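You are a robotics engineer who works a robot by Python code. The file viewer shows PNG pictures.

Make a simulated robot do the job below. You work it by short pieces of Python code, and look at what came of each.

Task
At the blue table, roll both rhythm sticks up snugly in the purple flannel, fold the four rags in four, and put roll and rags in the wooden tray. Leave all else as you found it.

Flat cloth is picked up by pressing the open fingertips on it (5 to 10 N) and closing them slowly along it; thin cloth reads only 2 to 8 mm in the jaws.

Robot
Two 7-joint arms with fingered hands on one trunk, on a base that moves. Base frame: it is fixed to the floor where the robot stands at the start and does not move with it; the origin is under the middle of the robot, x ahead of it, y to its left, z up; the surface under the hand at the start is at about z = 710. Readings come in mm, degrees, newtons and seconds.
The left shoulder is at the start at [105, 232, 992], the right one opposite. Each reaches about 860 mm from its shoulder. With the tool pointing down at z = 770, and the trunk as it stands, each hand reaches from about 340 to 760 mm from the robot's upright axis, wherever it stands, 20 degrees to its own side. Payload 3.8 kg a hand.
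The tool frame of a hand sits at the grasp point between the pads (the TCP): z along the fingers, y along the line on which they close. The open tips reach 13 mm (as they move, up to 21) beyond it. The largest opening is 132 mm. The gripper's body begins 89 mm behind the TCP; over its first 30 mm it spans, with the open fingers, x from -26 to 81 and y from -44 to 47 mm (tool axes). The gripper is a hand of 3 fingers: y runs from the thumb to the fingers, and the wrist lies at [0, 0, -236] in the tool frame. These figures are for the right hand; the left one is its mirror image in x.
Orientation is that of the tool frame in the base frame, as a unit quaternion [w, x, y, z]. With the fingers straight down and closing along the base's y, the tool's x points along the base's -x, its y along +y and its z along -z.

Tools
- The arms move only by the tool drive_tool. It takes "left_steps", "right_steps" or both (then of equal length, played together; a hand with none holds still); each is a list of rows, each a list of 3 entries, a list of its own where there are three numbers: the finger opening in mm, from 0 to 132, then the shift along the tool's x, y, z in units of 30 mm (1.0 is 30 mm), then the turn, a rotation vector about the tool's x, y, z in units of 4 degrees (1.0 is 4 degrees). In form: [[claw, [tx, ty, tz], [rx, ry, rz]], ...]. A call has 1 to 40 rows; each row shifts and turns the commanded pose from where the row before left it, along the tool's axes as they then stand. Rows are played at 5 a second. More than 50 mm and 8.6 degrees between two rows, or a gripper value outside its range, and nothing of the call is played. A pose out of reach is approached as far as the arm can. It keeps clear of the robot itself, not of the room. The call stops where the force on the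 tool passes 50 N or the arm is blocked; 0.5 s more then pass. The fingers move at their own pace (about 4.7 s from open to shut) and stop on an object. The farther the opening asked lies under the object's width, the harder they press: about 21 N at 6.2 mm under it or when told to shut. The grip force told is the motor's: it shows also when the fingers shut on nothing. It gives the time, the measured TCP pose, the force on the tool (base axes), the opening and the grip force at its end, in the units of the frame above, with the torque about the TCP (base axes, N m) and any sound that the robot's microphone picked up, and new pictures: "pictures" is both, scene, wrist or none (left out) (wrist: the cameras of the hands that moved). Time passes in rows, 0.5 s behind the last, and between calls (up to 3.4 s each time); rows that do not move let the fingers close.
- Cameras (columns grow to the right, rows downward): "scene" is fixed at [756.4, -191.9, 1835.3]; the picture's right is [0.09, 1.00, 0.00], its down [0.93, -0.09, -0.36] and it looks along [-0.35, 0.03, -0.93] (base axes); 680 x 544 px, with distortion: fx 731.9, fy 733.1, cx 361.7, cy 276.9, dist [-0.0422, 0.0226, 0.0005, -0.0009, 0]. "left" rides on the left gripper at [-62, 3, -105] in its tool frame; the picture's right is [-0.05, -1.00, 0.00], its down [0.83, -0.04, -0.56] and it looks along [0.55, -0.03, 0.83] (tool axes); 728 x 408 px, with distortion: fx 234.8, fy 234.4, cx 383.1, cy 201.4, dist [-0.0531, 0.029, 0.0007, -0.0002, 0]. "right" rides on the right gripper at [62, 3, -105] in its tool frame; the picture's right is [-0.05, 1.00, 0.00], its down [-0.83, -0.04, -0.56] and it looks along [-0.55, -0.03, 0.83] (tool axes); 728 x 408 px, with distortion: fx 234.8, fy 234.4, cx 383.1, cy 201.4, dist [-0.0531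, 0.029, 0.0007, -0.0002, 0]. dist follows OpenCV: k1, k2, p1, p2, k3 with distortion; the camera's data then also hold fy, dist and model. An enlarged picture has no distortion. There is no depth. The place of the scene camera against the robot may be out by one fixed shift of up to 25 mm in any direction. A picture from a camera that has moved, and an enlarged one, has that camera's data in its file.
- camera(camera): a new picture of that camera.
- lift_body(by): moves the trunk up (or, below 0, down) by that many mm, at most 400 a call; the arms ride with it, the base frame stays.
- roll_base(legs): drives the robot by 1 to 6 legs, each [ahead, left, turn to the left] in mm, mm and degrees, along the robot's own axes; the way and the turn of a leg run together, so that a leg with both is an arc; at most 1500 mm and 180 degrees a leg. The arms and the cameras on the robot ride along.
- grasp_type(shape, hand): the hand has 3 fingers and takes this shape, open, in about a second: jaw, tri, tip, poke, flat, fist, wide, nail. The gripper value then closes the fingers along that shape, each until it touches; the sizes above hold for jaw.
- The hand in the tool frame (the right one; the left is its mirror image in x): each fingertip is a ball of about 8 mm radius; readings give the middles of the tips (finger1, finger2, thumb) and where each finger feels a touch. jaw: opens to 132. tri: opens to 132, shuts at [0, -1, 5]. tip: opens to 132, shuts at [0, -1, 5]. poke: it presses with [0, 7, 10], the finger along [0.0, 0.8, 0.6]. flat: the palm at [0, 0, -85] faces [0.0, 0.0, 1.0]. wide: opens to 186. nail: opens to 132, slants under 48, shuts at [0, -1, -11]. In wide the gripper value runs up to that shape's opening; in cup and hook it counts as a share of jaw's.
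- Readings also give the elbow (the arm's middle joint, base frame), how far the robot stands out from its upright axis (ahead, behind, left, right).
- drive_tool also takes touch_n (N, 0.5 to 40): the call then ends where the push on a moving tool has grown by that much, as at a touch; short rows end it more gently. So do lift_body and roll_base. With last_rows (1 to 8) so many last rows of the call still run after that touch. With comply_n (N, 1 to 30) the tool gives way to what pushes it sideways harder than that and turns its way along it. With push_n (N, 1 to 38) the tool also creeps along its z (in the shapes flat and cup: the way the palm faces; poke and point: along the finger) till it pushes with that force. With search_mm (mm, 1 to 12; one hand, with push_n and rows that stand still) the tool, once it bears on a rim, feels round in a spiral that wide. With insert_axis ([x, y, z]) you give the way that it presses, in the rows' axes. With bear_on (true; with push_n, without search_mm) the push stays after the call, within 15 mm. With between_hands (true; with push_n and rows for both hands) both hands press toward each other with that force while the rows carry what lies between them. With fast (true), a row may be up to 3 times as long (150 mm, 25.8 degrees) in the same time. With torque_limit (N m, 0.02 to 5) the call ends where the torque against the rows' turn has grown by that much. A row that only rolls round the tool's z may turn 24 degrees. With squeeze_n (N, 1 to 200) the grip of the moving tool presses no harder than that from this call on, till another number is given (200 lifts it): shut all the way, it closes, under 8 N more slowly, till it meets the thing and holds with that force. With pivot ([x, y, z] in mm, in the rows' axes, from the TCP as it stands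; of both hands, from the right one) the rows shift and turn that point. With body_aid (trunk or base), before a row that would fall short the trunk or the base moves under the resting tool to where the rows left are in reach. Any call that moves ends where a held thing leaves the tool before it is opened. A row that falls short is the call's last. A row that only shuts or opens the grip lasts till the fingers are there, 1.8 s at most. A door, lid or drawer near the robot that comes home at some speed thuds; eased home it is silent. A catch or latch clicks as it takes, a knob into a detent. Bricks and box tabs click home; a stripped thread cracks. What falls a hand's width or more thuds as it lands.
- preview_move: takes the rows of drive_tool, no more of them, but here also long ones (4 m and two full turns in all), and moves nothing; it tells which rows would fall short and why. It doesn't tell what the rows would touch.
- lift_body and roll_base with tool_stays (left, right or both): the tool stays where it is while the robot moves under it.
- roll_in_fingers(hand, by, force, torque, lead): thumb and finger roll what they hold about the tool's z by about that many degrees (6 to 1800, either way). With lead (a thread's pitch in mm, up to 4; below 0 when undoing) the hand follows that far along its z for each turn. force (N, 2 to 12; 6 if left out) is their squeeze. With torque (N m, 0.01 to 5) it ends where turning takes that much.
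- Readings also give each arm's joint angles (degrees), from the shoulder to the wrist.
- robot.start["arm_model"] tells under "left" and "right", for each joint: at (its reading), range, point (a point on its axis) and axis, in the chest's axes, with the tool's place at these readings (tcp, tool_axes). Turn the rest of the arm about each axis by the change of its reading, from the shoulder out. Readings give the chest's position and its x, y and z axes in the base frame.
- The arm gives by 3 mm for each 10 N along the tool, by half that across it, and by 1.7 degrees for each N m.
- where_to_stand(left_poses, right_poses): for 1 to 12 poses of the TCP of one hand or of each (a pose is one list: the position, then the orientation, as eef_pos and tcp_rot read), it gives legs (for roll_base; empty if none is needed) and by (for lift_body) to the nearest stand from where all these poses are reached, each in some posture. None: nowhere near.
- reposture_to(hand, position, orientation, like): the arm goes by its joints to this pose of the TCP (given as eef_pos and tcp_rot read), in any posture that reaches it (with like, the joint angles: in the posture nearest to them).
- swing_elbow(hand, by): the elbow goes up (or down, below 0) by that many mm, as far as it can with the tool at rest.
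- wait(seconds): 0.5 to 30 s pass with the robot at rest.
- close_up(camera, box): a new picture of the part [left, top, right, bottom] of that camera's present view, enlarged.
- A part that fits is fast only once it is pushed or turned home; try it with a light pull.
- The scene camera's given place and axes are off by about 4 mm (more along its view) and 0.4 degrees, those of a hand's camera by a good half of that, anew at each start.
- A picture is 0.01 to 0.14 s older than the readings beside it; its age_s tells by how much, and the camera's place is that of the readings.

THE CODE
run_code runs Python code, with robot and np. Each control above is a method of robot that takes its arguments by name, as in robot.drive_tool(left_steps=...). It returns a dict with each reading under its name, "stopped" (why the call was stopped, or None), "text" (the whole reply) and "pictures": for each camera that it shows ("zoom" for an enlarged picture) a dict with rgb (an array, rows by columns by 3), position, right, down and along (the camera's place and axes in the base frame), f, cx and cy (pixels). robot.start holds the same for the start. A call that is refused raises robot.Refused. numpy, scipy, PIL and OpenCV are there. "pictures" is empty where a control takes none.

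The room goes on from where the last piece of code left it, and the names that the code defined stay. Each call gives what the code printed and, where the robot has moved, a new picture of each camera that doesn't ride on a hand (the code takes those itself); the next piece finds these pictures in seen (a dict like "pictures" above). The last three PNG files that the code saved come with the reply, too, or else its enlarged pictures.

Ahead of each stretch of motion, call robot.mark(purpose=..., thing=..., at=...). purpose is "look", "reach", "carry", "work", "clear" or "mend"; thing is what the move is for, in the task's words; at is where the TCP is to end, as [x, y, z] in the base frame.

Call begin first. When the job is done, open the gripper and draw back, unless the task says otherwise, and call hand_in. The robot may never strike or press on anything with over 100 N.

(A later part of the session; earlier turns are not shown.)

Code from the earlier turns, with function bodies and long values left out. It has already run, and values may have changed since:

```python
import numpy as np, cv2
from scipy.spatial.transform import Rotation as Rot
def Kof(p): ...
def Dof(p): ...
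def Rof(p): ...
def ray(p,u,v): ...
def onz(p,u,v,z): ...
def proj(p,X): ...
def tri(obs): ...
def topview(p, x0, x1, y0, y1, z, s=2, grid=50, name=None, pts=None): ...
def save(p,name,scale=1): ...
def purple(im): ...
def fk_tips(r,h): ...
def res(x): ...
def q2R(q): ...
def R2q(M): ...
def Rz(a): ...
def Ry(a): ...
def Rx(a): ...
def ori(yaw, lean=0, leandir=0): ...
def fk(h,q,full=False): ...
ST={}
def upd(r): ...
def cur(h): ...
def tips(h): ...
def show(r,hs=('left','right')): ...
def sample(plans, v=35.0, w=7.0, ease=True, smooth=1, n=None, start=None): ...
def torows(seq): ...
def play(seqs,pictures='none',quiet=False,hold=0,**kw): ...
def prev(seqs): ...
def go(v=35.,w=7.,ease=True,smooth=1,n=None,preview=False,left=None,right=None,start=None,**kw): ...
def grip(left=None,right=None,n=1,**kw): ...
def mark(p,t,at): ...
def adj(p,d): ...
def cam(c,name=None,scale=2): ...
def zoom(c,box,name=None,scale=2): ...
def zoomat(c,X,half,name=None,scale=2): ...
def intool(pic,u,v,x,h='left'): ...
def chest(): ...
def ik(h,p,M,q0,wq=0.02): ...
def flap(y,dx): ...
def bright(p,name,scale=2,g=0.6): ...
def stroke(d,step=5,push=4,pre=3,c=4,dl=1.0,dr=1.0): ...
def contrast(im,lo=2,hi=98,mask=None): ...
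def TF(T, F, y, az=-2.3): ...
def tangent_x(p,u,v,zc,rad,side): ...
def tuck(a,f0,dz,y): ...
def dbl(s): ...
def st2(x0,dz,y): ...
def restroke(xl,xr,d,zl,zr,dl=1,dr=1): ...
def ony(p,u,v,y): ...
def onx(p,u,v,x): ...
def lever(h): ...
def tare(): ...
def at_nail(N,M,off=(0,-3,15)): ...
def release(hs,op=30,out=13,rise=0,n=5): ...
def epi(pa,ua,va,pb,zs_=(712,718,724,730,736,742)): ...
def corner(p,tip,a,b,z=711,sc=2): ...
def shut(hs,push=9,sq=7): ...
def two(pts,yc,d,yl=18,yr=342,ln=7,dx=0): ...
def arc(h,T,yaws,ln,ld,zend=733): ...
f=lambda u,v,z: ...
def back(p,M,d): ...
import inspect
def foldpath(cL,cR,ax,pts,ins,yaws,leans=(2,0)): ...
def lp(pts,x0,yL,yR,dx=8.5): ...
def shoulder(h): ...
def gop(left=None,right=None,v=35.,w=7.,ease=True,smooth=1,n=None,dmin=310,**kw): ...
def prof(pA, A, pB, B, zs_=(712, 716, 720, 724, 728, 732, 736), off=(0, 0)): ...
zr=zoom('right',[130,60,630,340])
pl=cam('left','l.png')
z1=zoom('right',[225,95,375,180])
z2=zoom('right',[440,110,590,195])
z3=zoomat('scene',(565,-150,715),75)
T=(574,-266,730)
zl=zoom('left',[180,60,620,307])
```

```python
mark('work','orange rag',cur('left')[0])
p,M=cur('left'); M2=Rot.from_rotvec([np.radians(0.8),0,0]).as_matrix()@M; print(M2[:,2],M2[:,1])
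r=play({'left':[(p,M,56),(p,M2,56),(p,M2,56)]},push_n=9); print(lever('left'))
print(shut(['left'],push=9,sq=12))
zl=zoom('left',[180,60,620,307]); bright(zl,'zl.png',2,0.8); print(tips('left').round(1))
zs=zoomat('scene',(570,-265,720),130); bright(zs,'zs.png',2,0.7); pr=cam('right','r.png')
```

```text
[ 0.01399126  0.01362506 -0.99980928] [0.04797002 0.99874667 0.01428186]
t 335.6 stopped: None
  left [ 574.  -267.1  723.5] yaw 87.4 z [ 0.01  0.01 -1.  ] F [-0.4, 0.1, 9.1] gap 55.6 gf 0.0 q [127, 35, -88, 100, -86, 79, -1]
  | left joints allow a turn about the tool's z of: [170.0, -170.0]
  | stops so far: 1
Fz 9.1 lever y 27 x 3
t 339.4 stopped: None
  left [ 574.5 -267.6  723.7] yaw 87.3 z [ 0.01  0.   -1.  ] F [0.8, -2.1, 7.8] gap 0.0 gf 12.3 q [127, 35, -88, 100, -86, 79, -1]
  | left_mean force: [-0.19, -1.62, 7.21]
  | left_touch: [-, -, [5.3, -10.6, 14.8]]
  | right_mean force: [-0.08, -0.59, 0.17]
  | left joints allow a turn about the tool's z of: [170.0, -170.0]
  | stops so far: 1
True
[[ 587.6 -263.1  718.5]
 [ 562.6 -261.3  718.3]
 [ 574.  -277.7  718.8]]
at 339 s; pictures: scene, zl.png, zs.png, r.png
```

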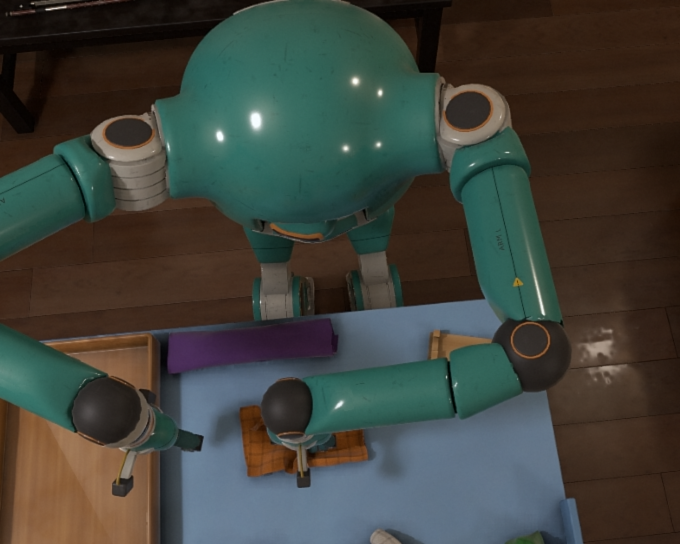

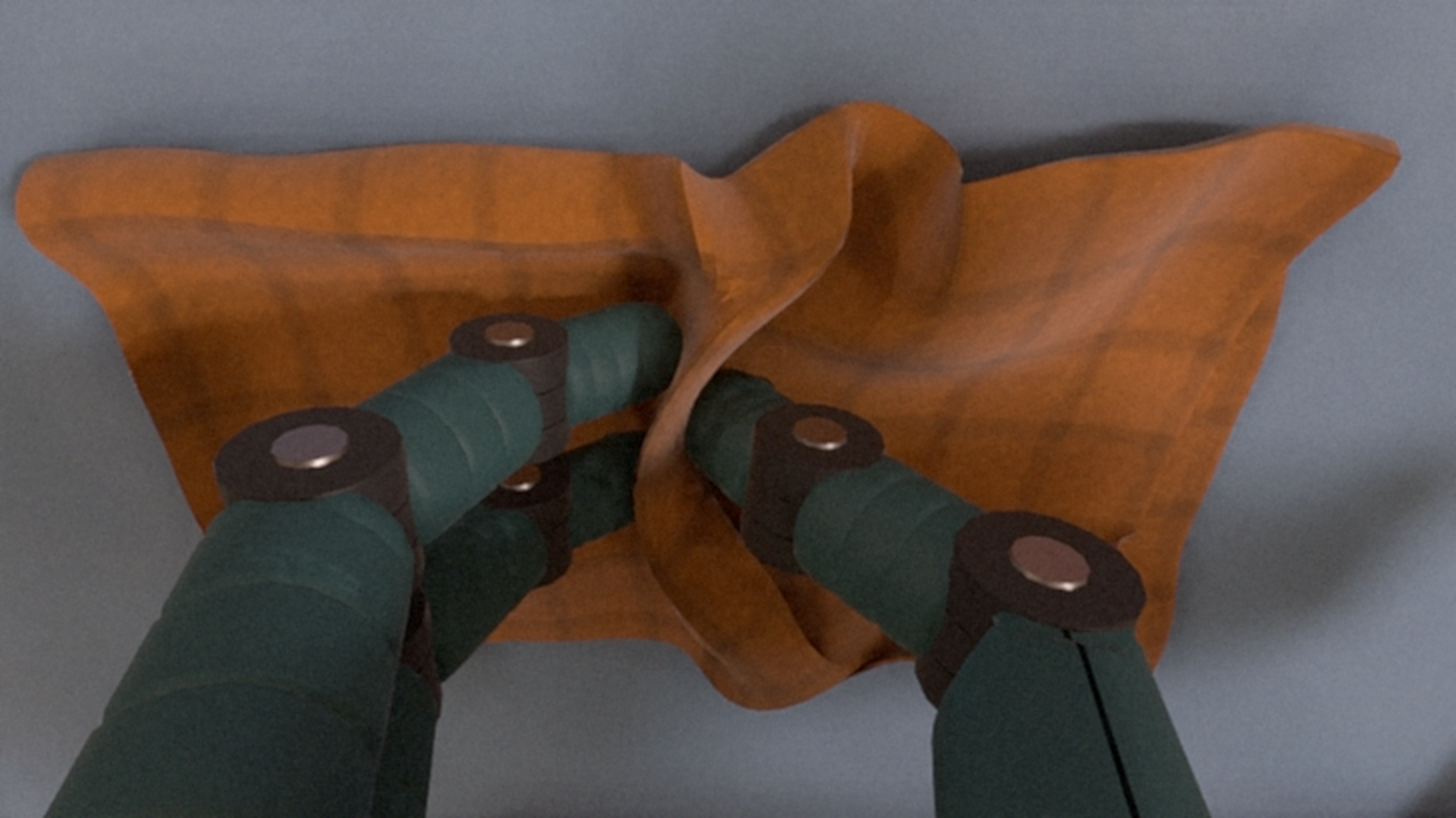

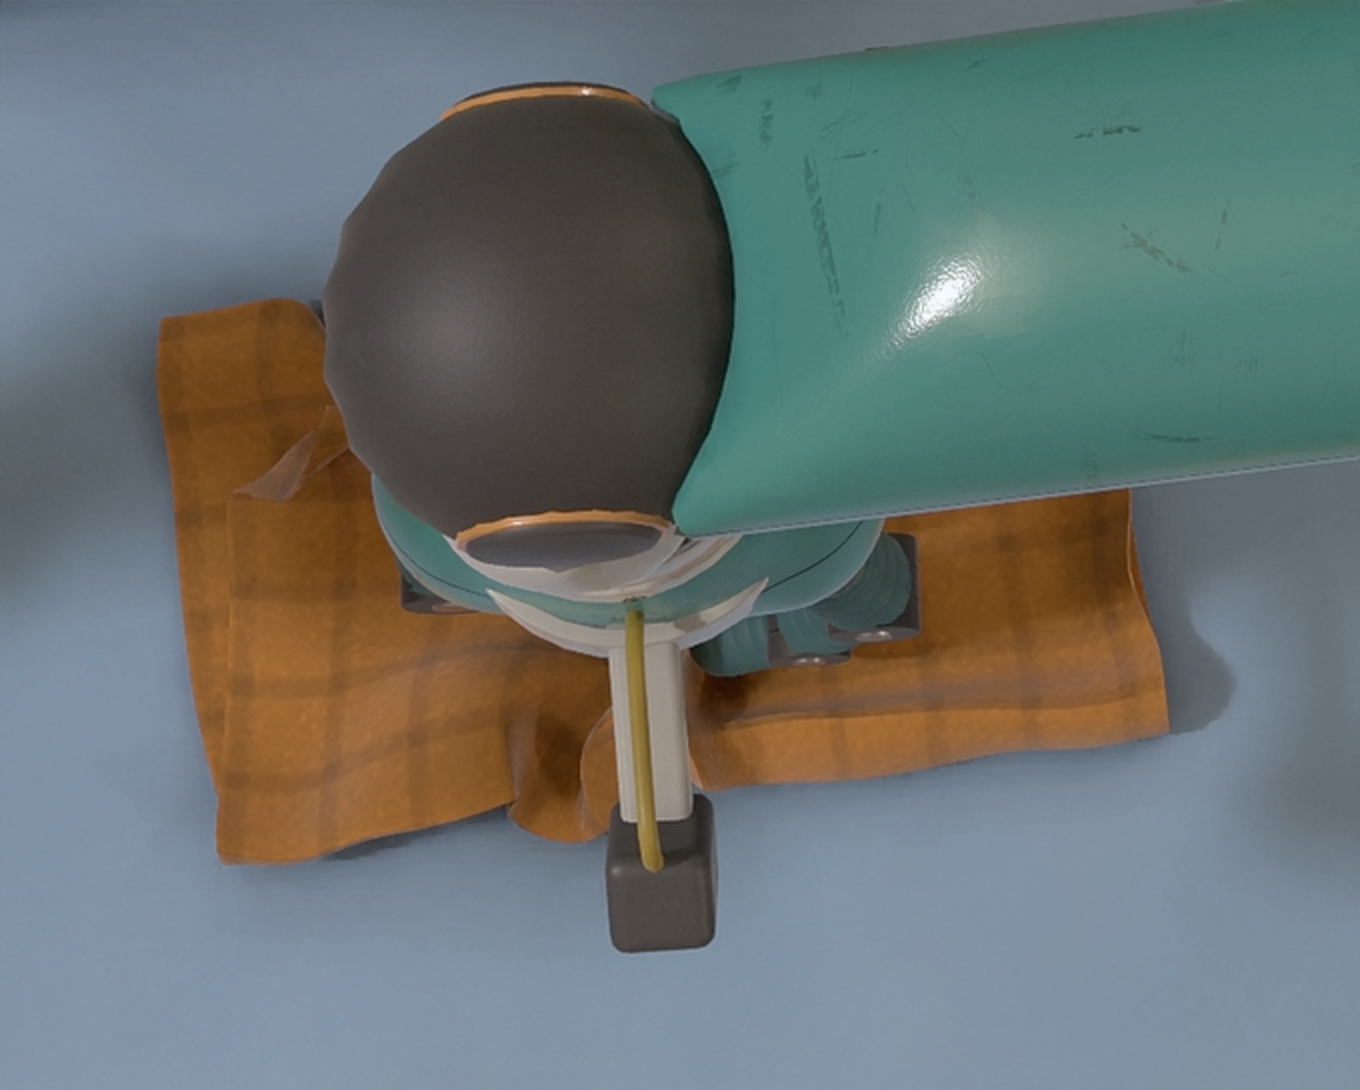

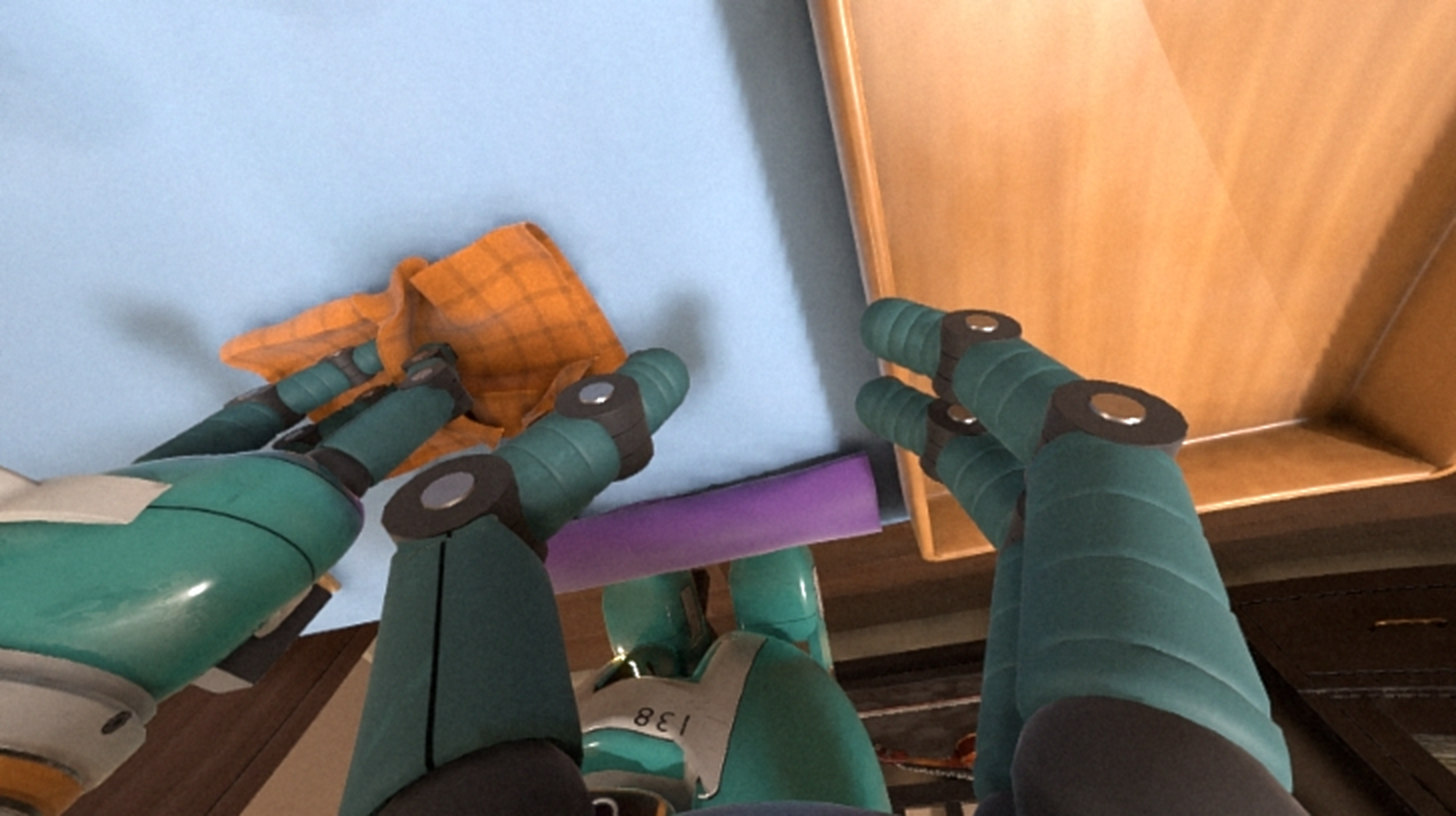

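```python
p,M=cur('left')
mark('work','orange rag',(590,-230,850))
r=gop(left=[(p+[0,0,20],M,0,10),((576,-262,800),M,0,20),((585,-245,848),ori(80,0,0),0,20)])
zl=zoom('left',[180,40,620,287]); bright(zl,'zl.png',2,0.8)
zs=zoomat('scene',(580,-255,780),130); bright(zs,'zs.png',2,0.7); zr=zoomat('right',(590,-250,790),130); bright(zr,'zr.png',2,0.85)
```

```text
t 341.5 stopped: None
  left [ 584.5 -244.4  843.9] yaw 80.1 z [ 0.  0. -1.] F [-0.1, -0.7, -0.5] gap 0.0 gf 12.1 q [135, 42, -79, 99, -75, 90, -13]
  | left joints allow a turn about the tool's z of: [160.0, -200.0]
  | stops so far: 1
  err left [-0.5  0.6 -4.1] 0.3
at 343 s; pictures: scene, zl.png, zs.png, zr.png
```

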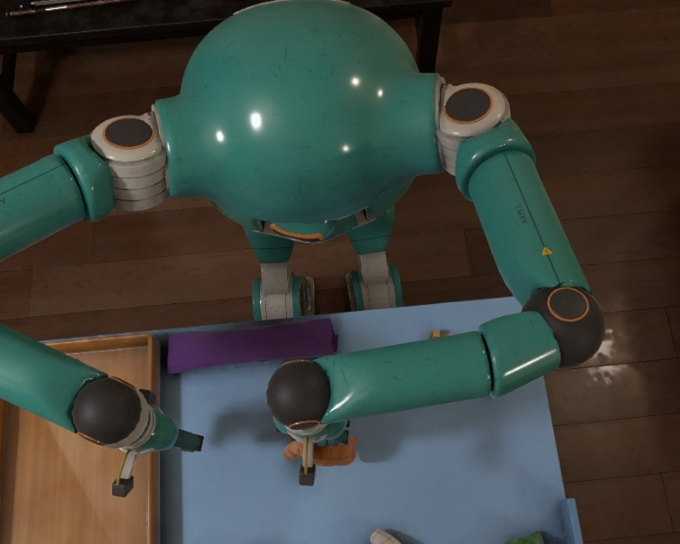

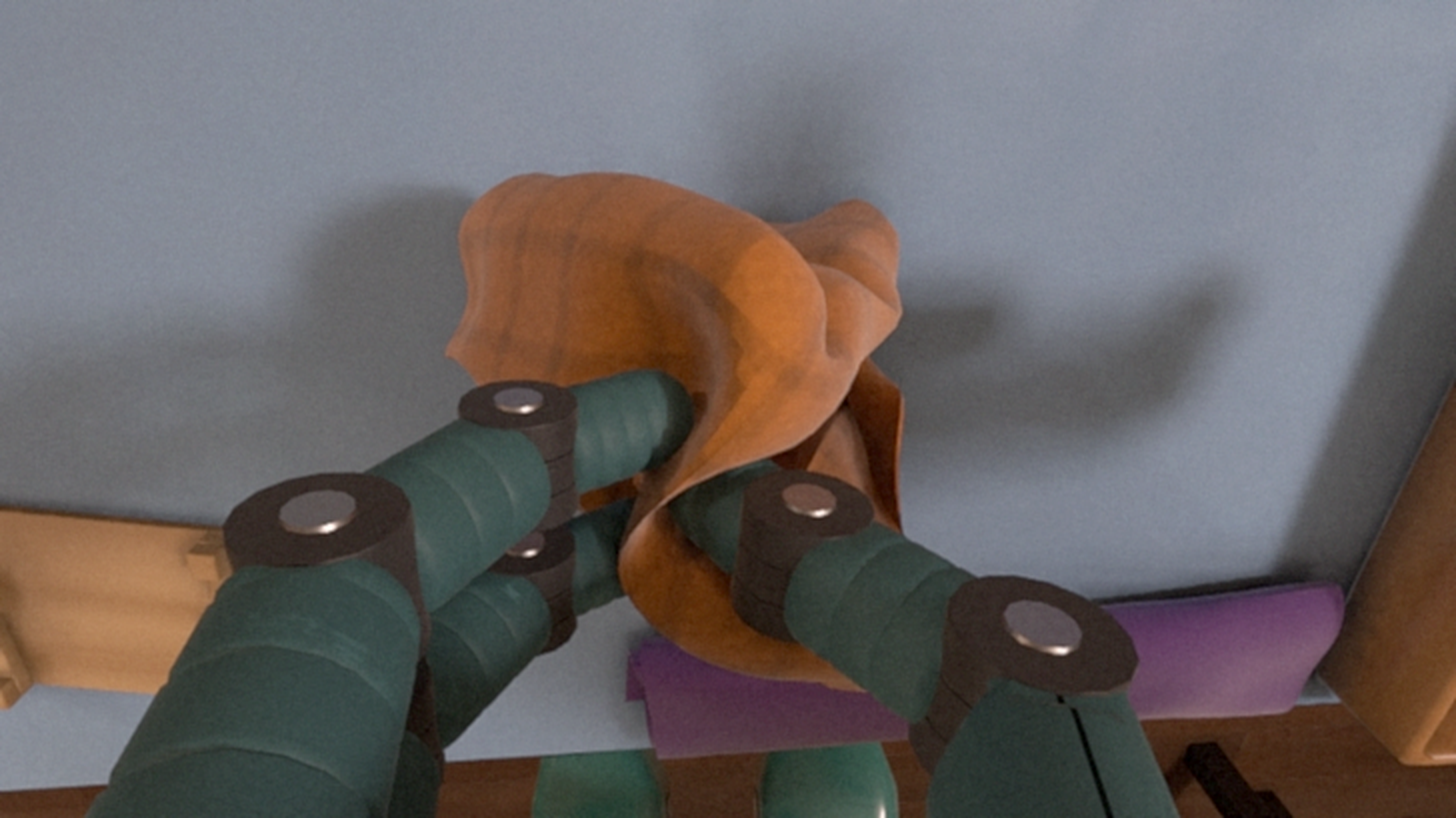

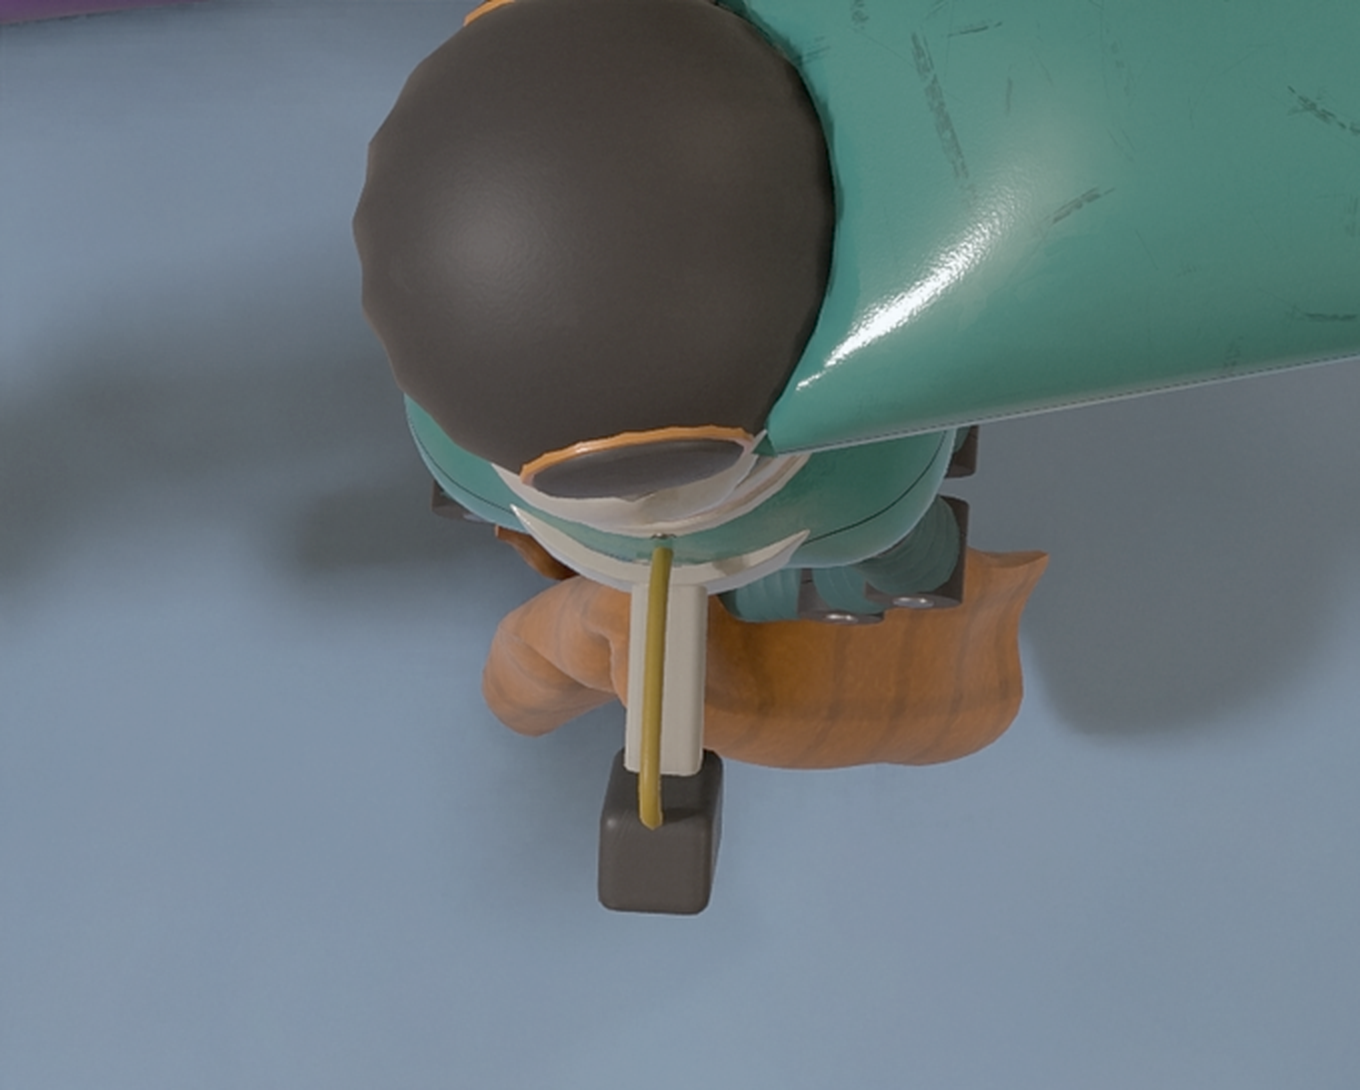

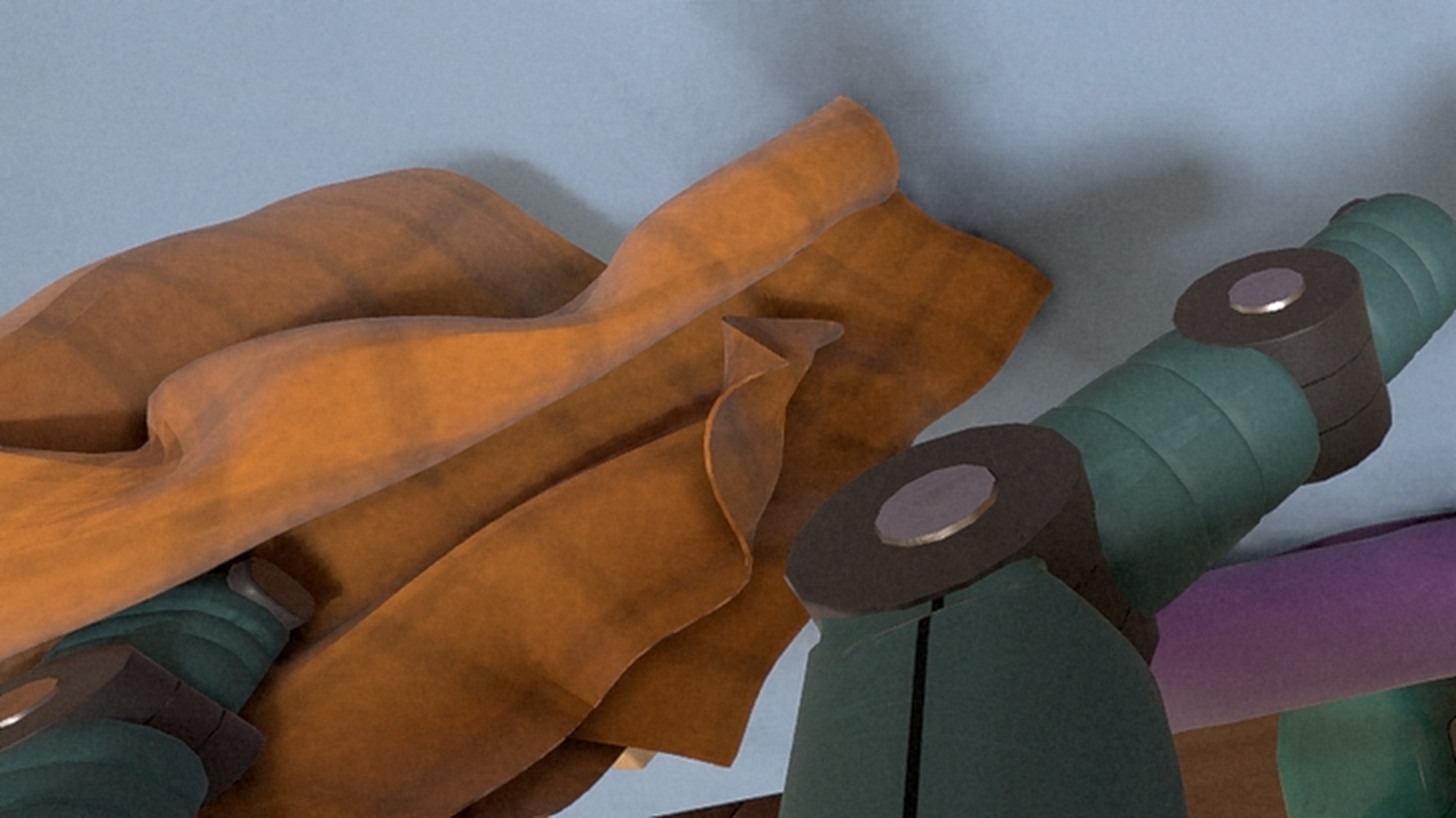

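```python
r=upd(robot.camera(camera='right')); print(ST['left_fingertips'])
t=np.array(ST['left_fingertips']); print(np.linalg.norm(t[0]-t[2]),np.linalg.norm(t[1]-t[2]))
pr=cam('right'); bright(pr,'r.png',2,0.85)
zr2=zoom('right',[100,100,400,268]); bright(zr2,'zr.png',2,0.85)
```

```text
[[-10.7, 4.9, 5.0], [11.9, 5.2, 5.4], [0.2, -6.8, 3.6]]
16.05179117731102 16.856156145456175
at 343 s; pictures: r.png, zr.png
```

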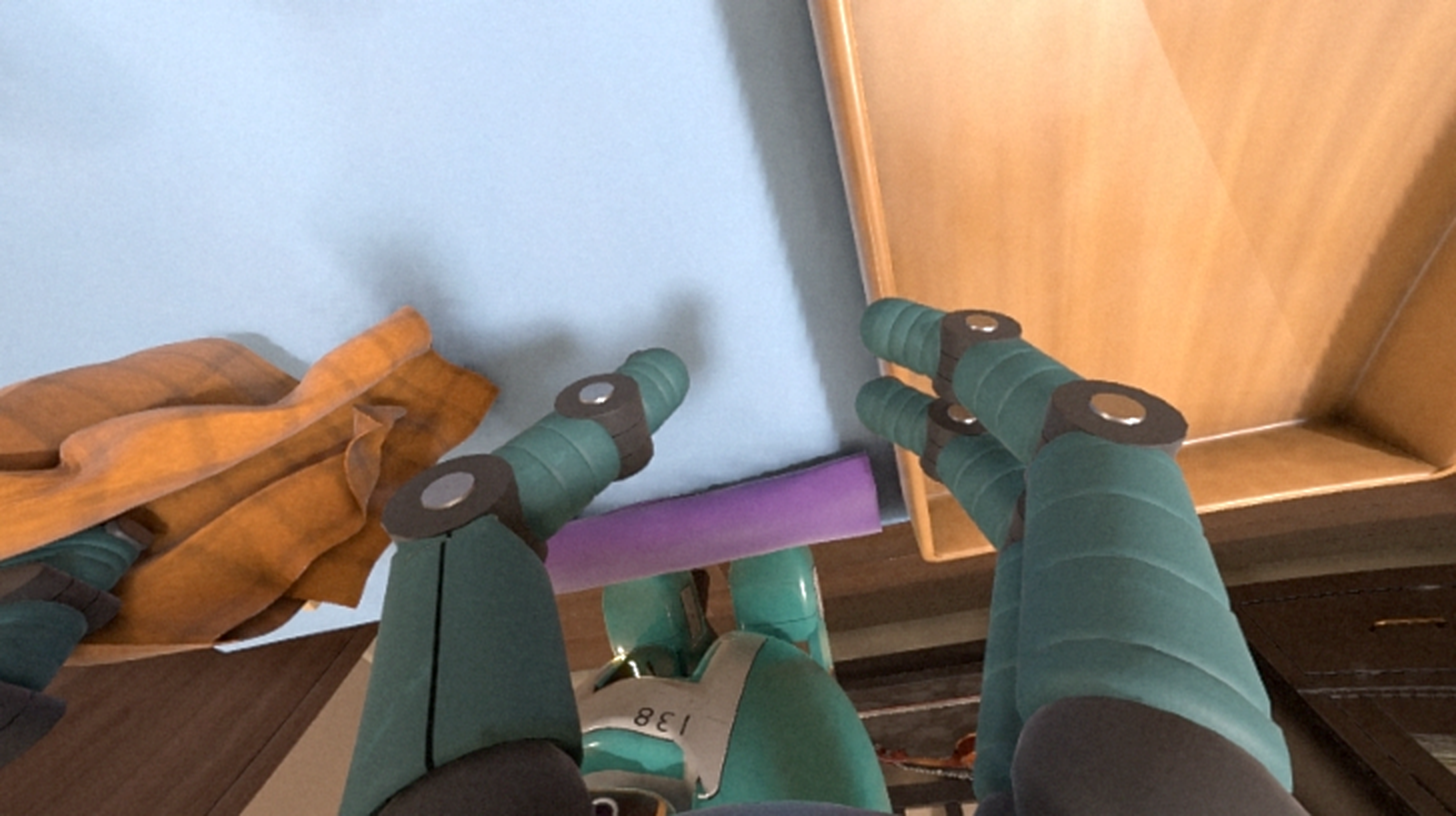

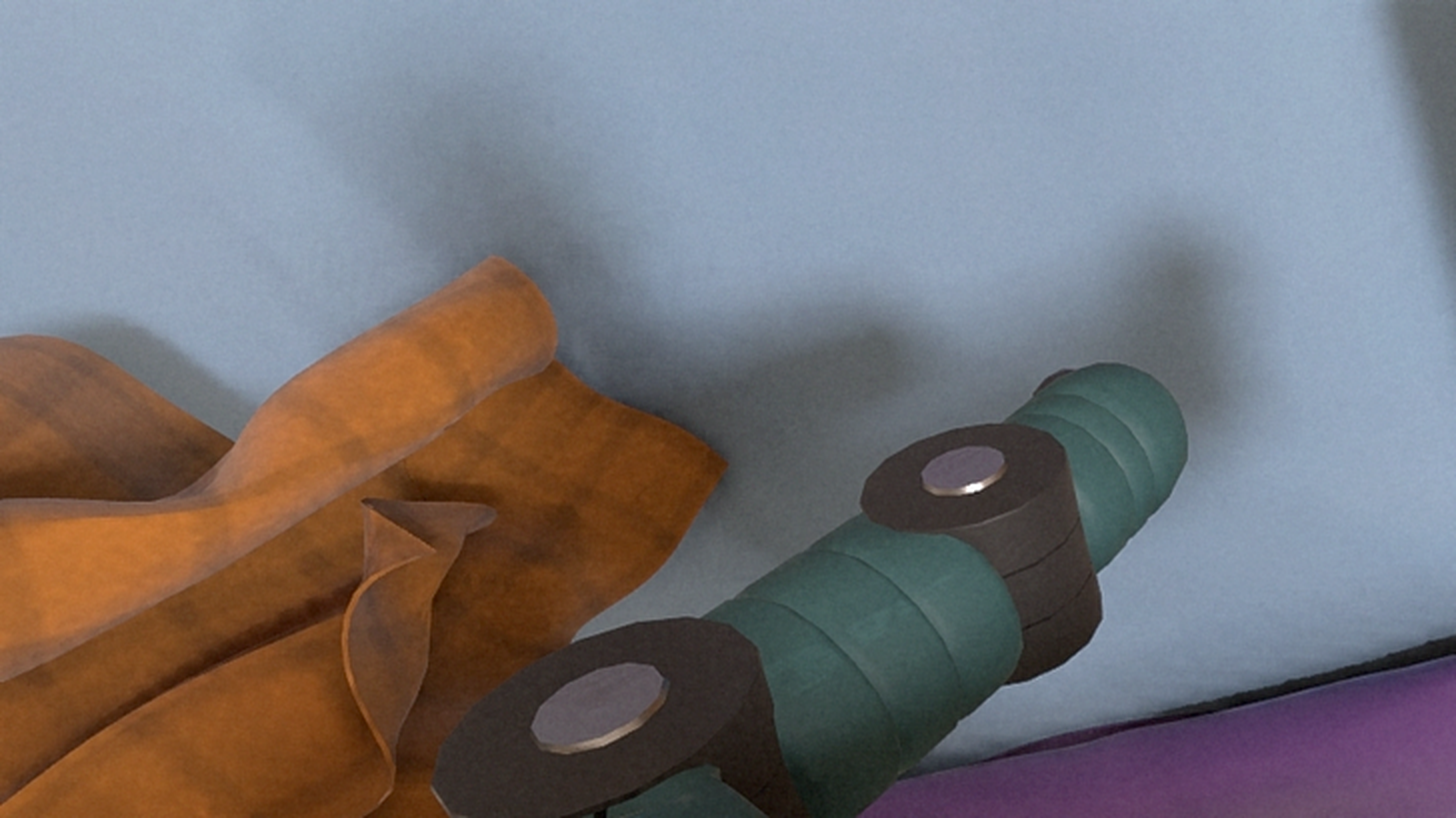

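```python
mark('mend','orange rag',(590,-390,815))
Ll=[((590,-240,875),ori(125,0,0),0,20),((595,-240,900),ori(170,0,0),0,20)]
Rr=[((590,-425,825),ori(215,22,90),50,25),((595,-390,815),ori(180,45,90),50,25)]
r=gop(left=Ll,right=Rr,w=8)
print(ST['right_elbow'])
pr=cam('right'); bright(pr,'r.png',2,0.85); zr=zoomat('right',(595,-240,820),150); bright(zr,'zr.png',2,0.8)
```

```text
t 345.5 stopped: None
  left [ 595.  -240.7  899.7] yaw 169.9 z [-0.  0. -1.] F [0.0, -0.6, -0.6] gap 0.0 gf 12.4 q [146, 44, -86, 94, -64, 88, 70]
  right [ 595.  -390.5  814.9] yaw -179.9 z [-0.    0.71 -0.71] F [-0.2, -0.9, 0.4] gap 49.1 gf 0.1 q [128, 96, -102, 116, -38, 47, 22]
  | left joints allow a turn about the tool's z of: [240.0, -110.0]
  | right joints allow a turn about the tool's z of: [170.0, -200.0]
  | stops so far: 1
[371.0, -737.1, 1064.2]
at 346 s; pictures: scene, r.png, zr.png
```

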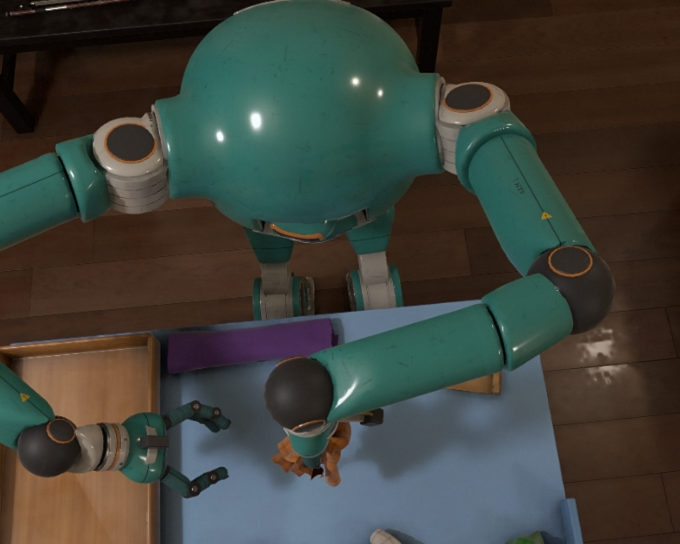

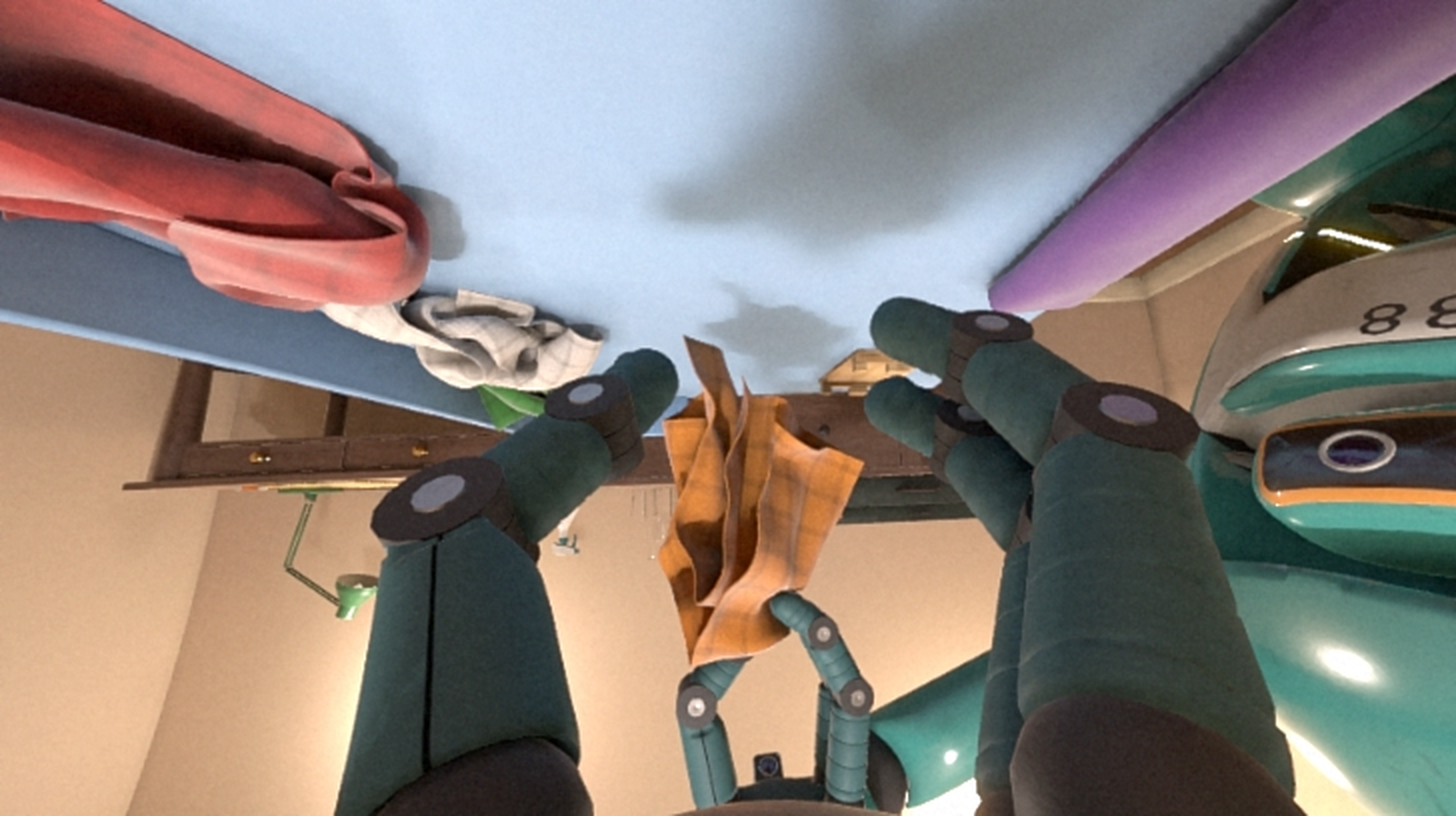

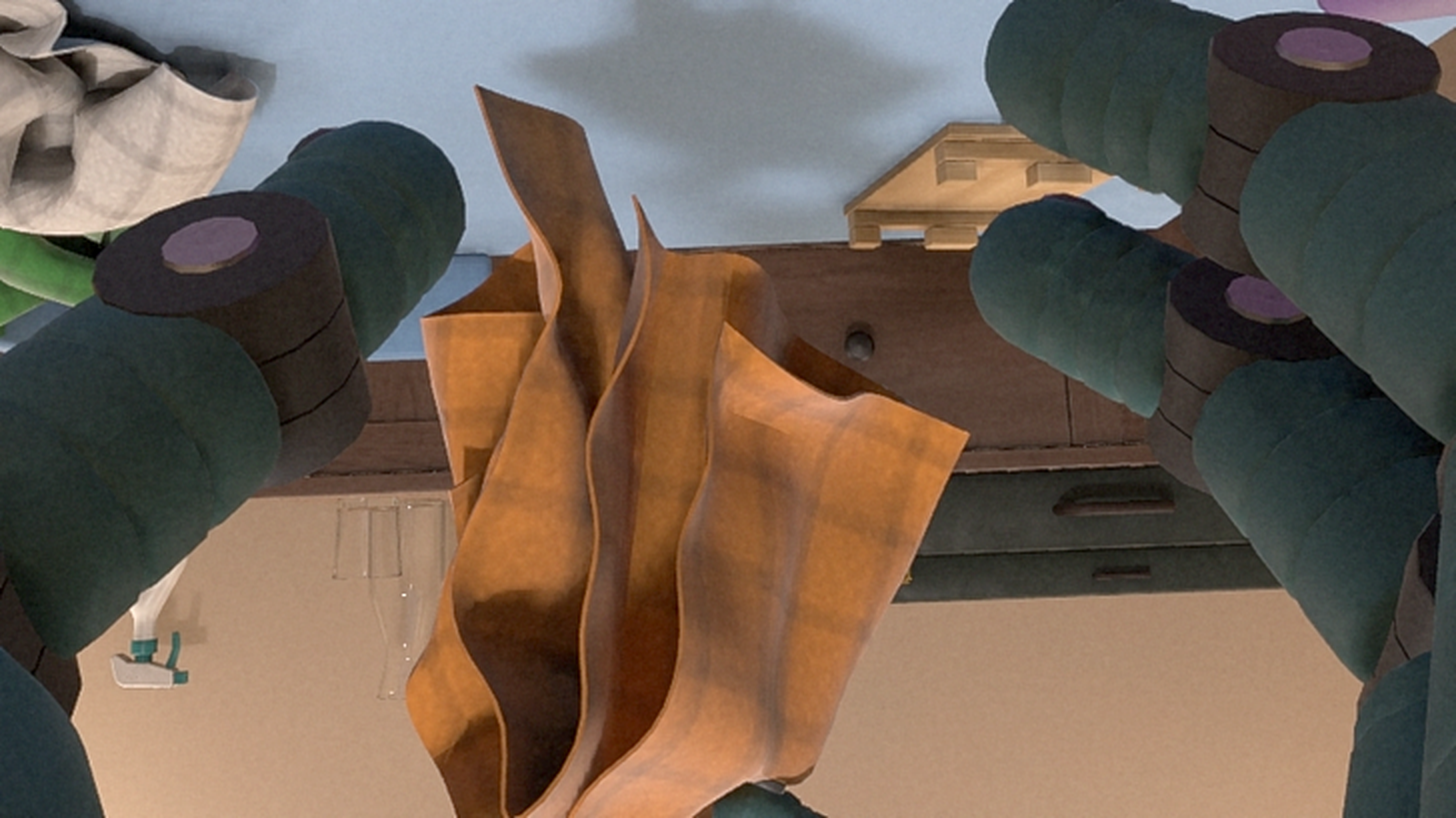

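```python
def upright(p,name,scale=2,g=0.8,k=2):
    q=dict(p); q['rgb']=np.ascontiguousarray(np.rot90(p['rgb'],k)); bright(q,name,scale,g)
zr=zoom('right',[200,155,560,357]); upright(zr,'zr.png')
zs=zoomat('scene',(595,-245,830),110); bright(zs,'zs.png',2,0.7); zl=zoom('left',[180,40,620,287]); bright(zl,'zl.png',2,0.8)
for nm,px in dict(outerapex=(693,665),innerapex=(700,603),c1=(684,336),c2=(744,378),c3=(779,425),cup=(864,462),dog=(665,420)).items():
    print(nm,[ony(pr,px[0]/2,px[1]/2,y).round().tolist() for y in (-300,-270,-240)])
```

```text
outerapex [[632.0, -300.0, 912.0], [638.0, -270.0, 922.0], [644.0, -240.0, 931.0]]
innerapex [[629.0, -300.0, 887.0], [634.0, -270.0, 894.0], [640.0, -240.0, 900.0]]
c1 [[635.0, -300.0, 768.0], [641.0, -270.0, 757.0], [648.0, -240.0, 747.0]]
c2 [[607.0, -300.0, 790.0], [610.0, -270.0, 782.0], [612.0, -240.0, 775.0]]
c3 [[592.0, -300.0, 813.0], [592.0, -270.0, 808.0], [593.0, -240.0, 804.0]]
cup [[556.0, -300.0, 831.0], [551.0, -270.0, 829.0], [545.0, -240.0, 827.0]]
dog [[644.0, -300.0, 808.0], [652.0, -270.0, 803.0], [659.0, -240.0, 798.0]]
at 346 s; pictures: zr.png, zs.png, zl.png
```

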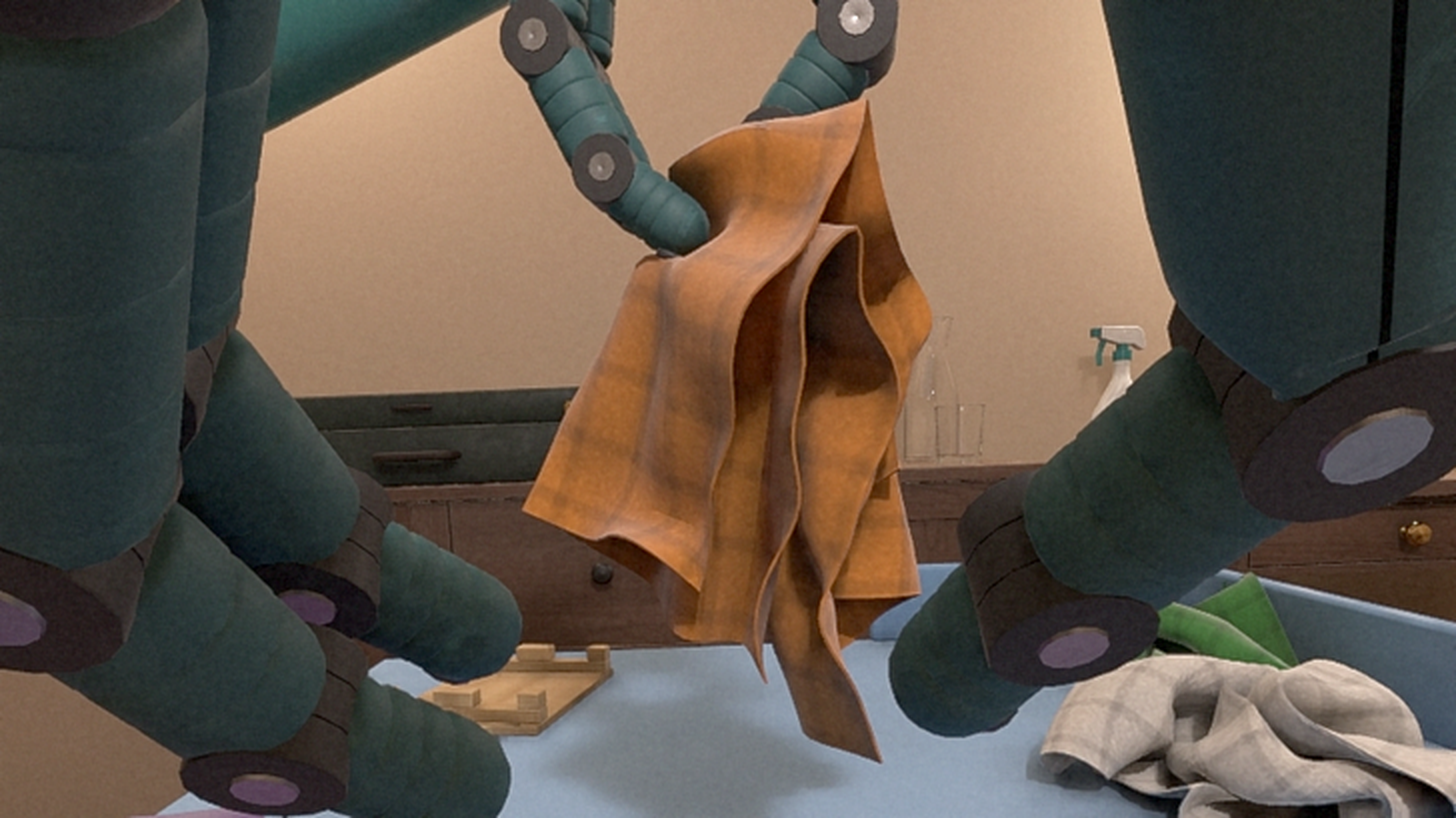

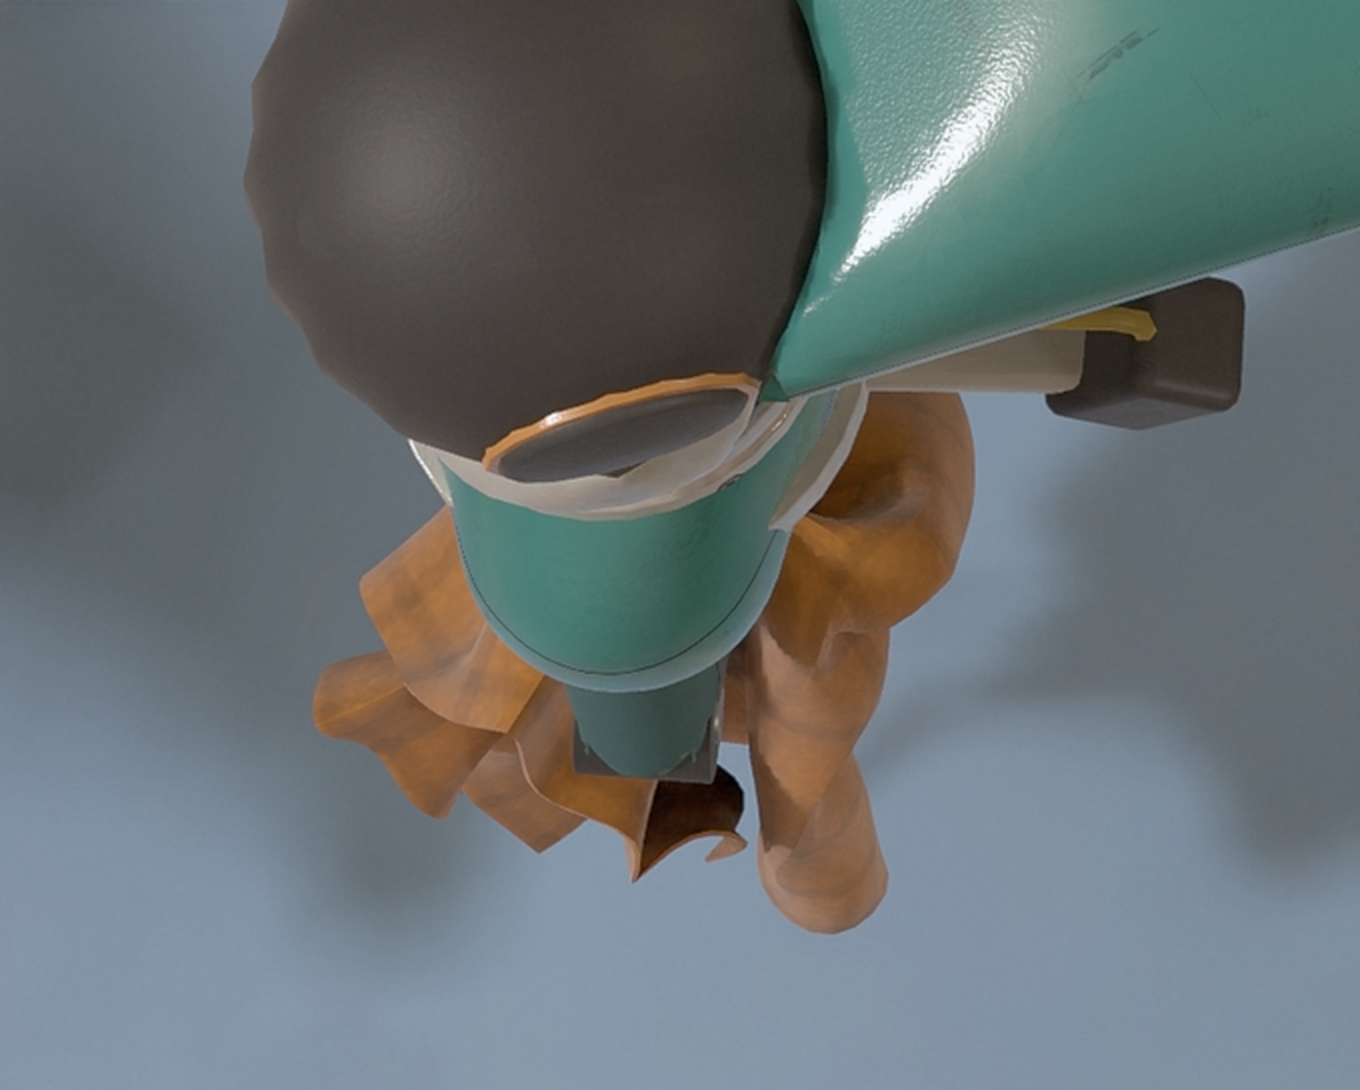

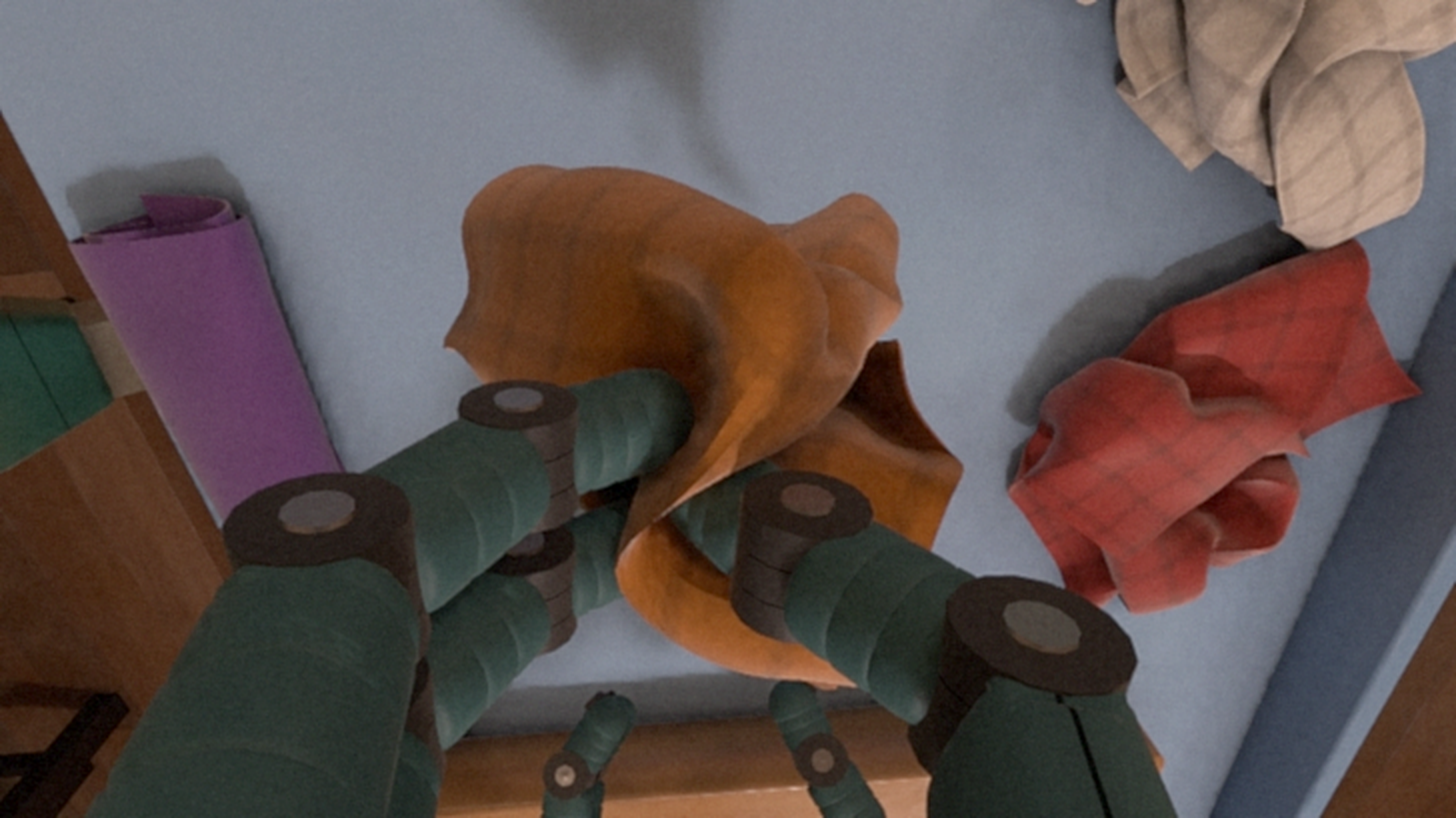

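```python
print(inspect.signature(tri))
def unrot(p,u,v): H,W=p['rgb'].shape[:2]; return W-1-u/2,H-1-v/2
def shifted(p,d): q=dict(p); q['position']=np.array(p['position'])+np.array(d); return q
zsR=shifted(zs,(8,-11,1))
for nm,a,b in (('c1',(881,763),(540,852)),('c2',(766,684),(440,818)),('dog',(919,596),(636,881))):
    print(nm,tri([(zr,*unrot(zr,*a)),(zsR,b[0]/2,b[1]/2)]))
```

```text
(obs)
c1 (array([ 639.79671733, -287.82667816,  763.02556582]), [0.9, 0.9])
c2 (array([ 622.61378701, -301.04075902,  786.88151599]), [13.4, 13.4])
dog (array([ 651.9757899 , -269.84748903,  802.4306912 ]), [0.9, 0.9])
at 346 s; pictures: none, as the robot has not moved
```

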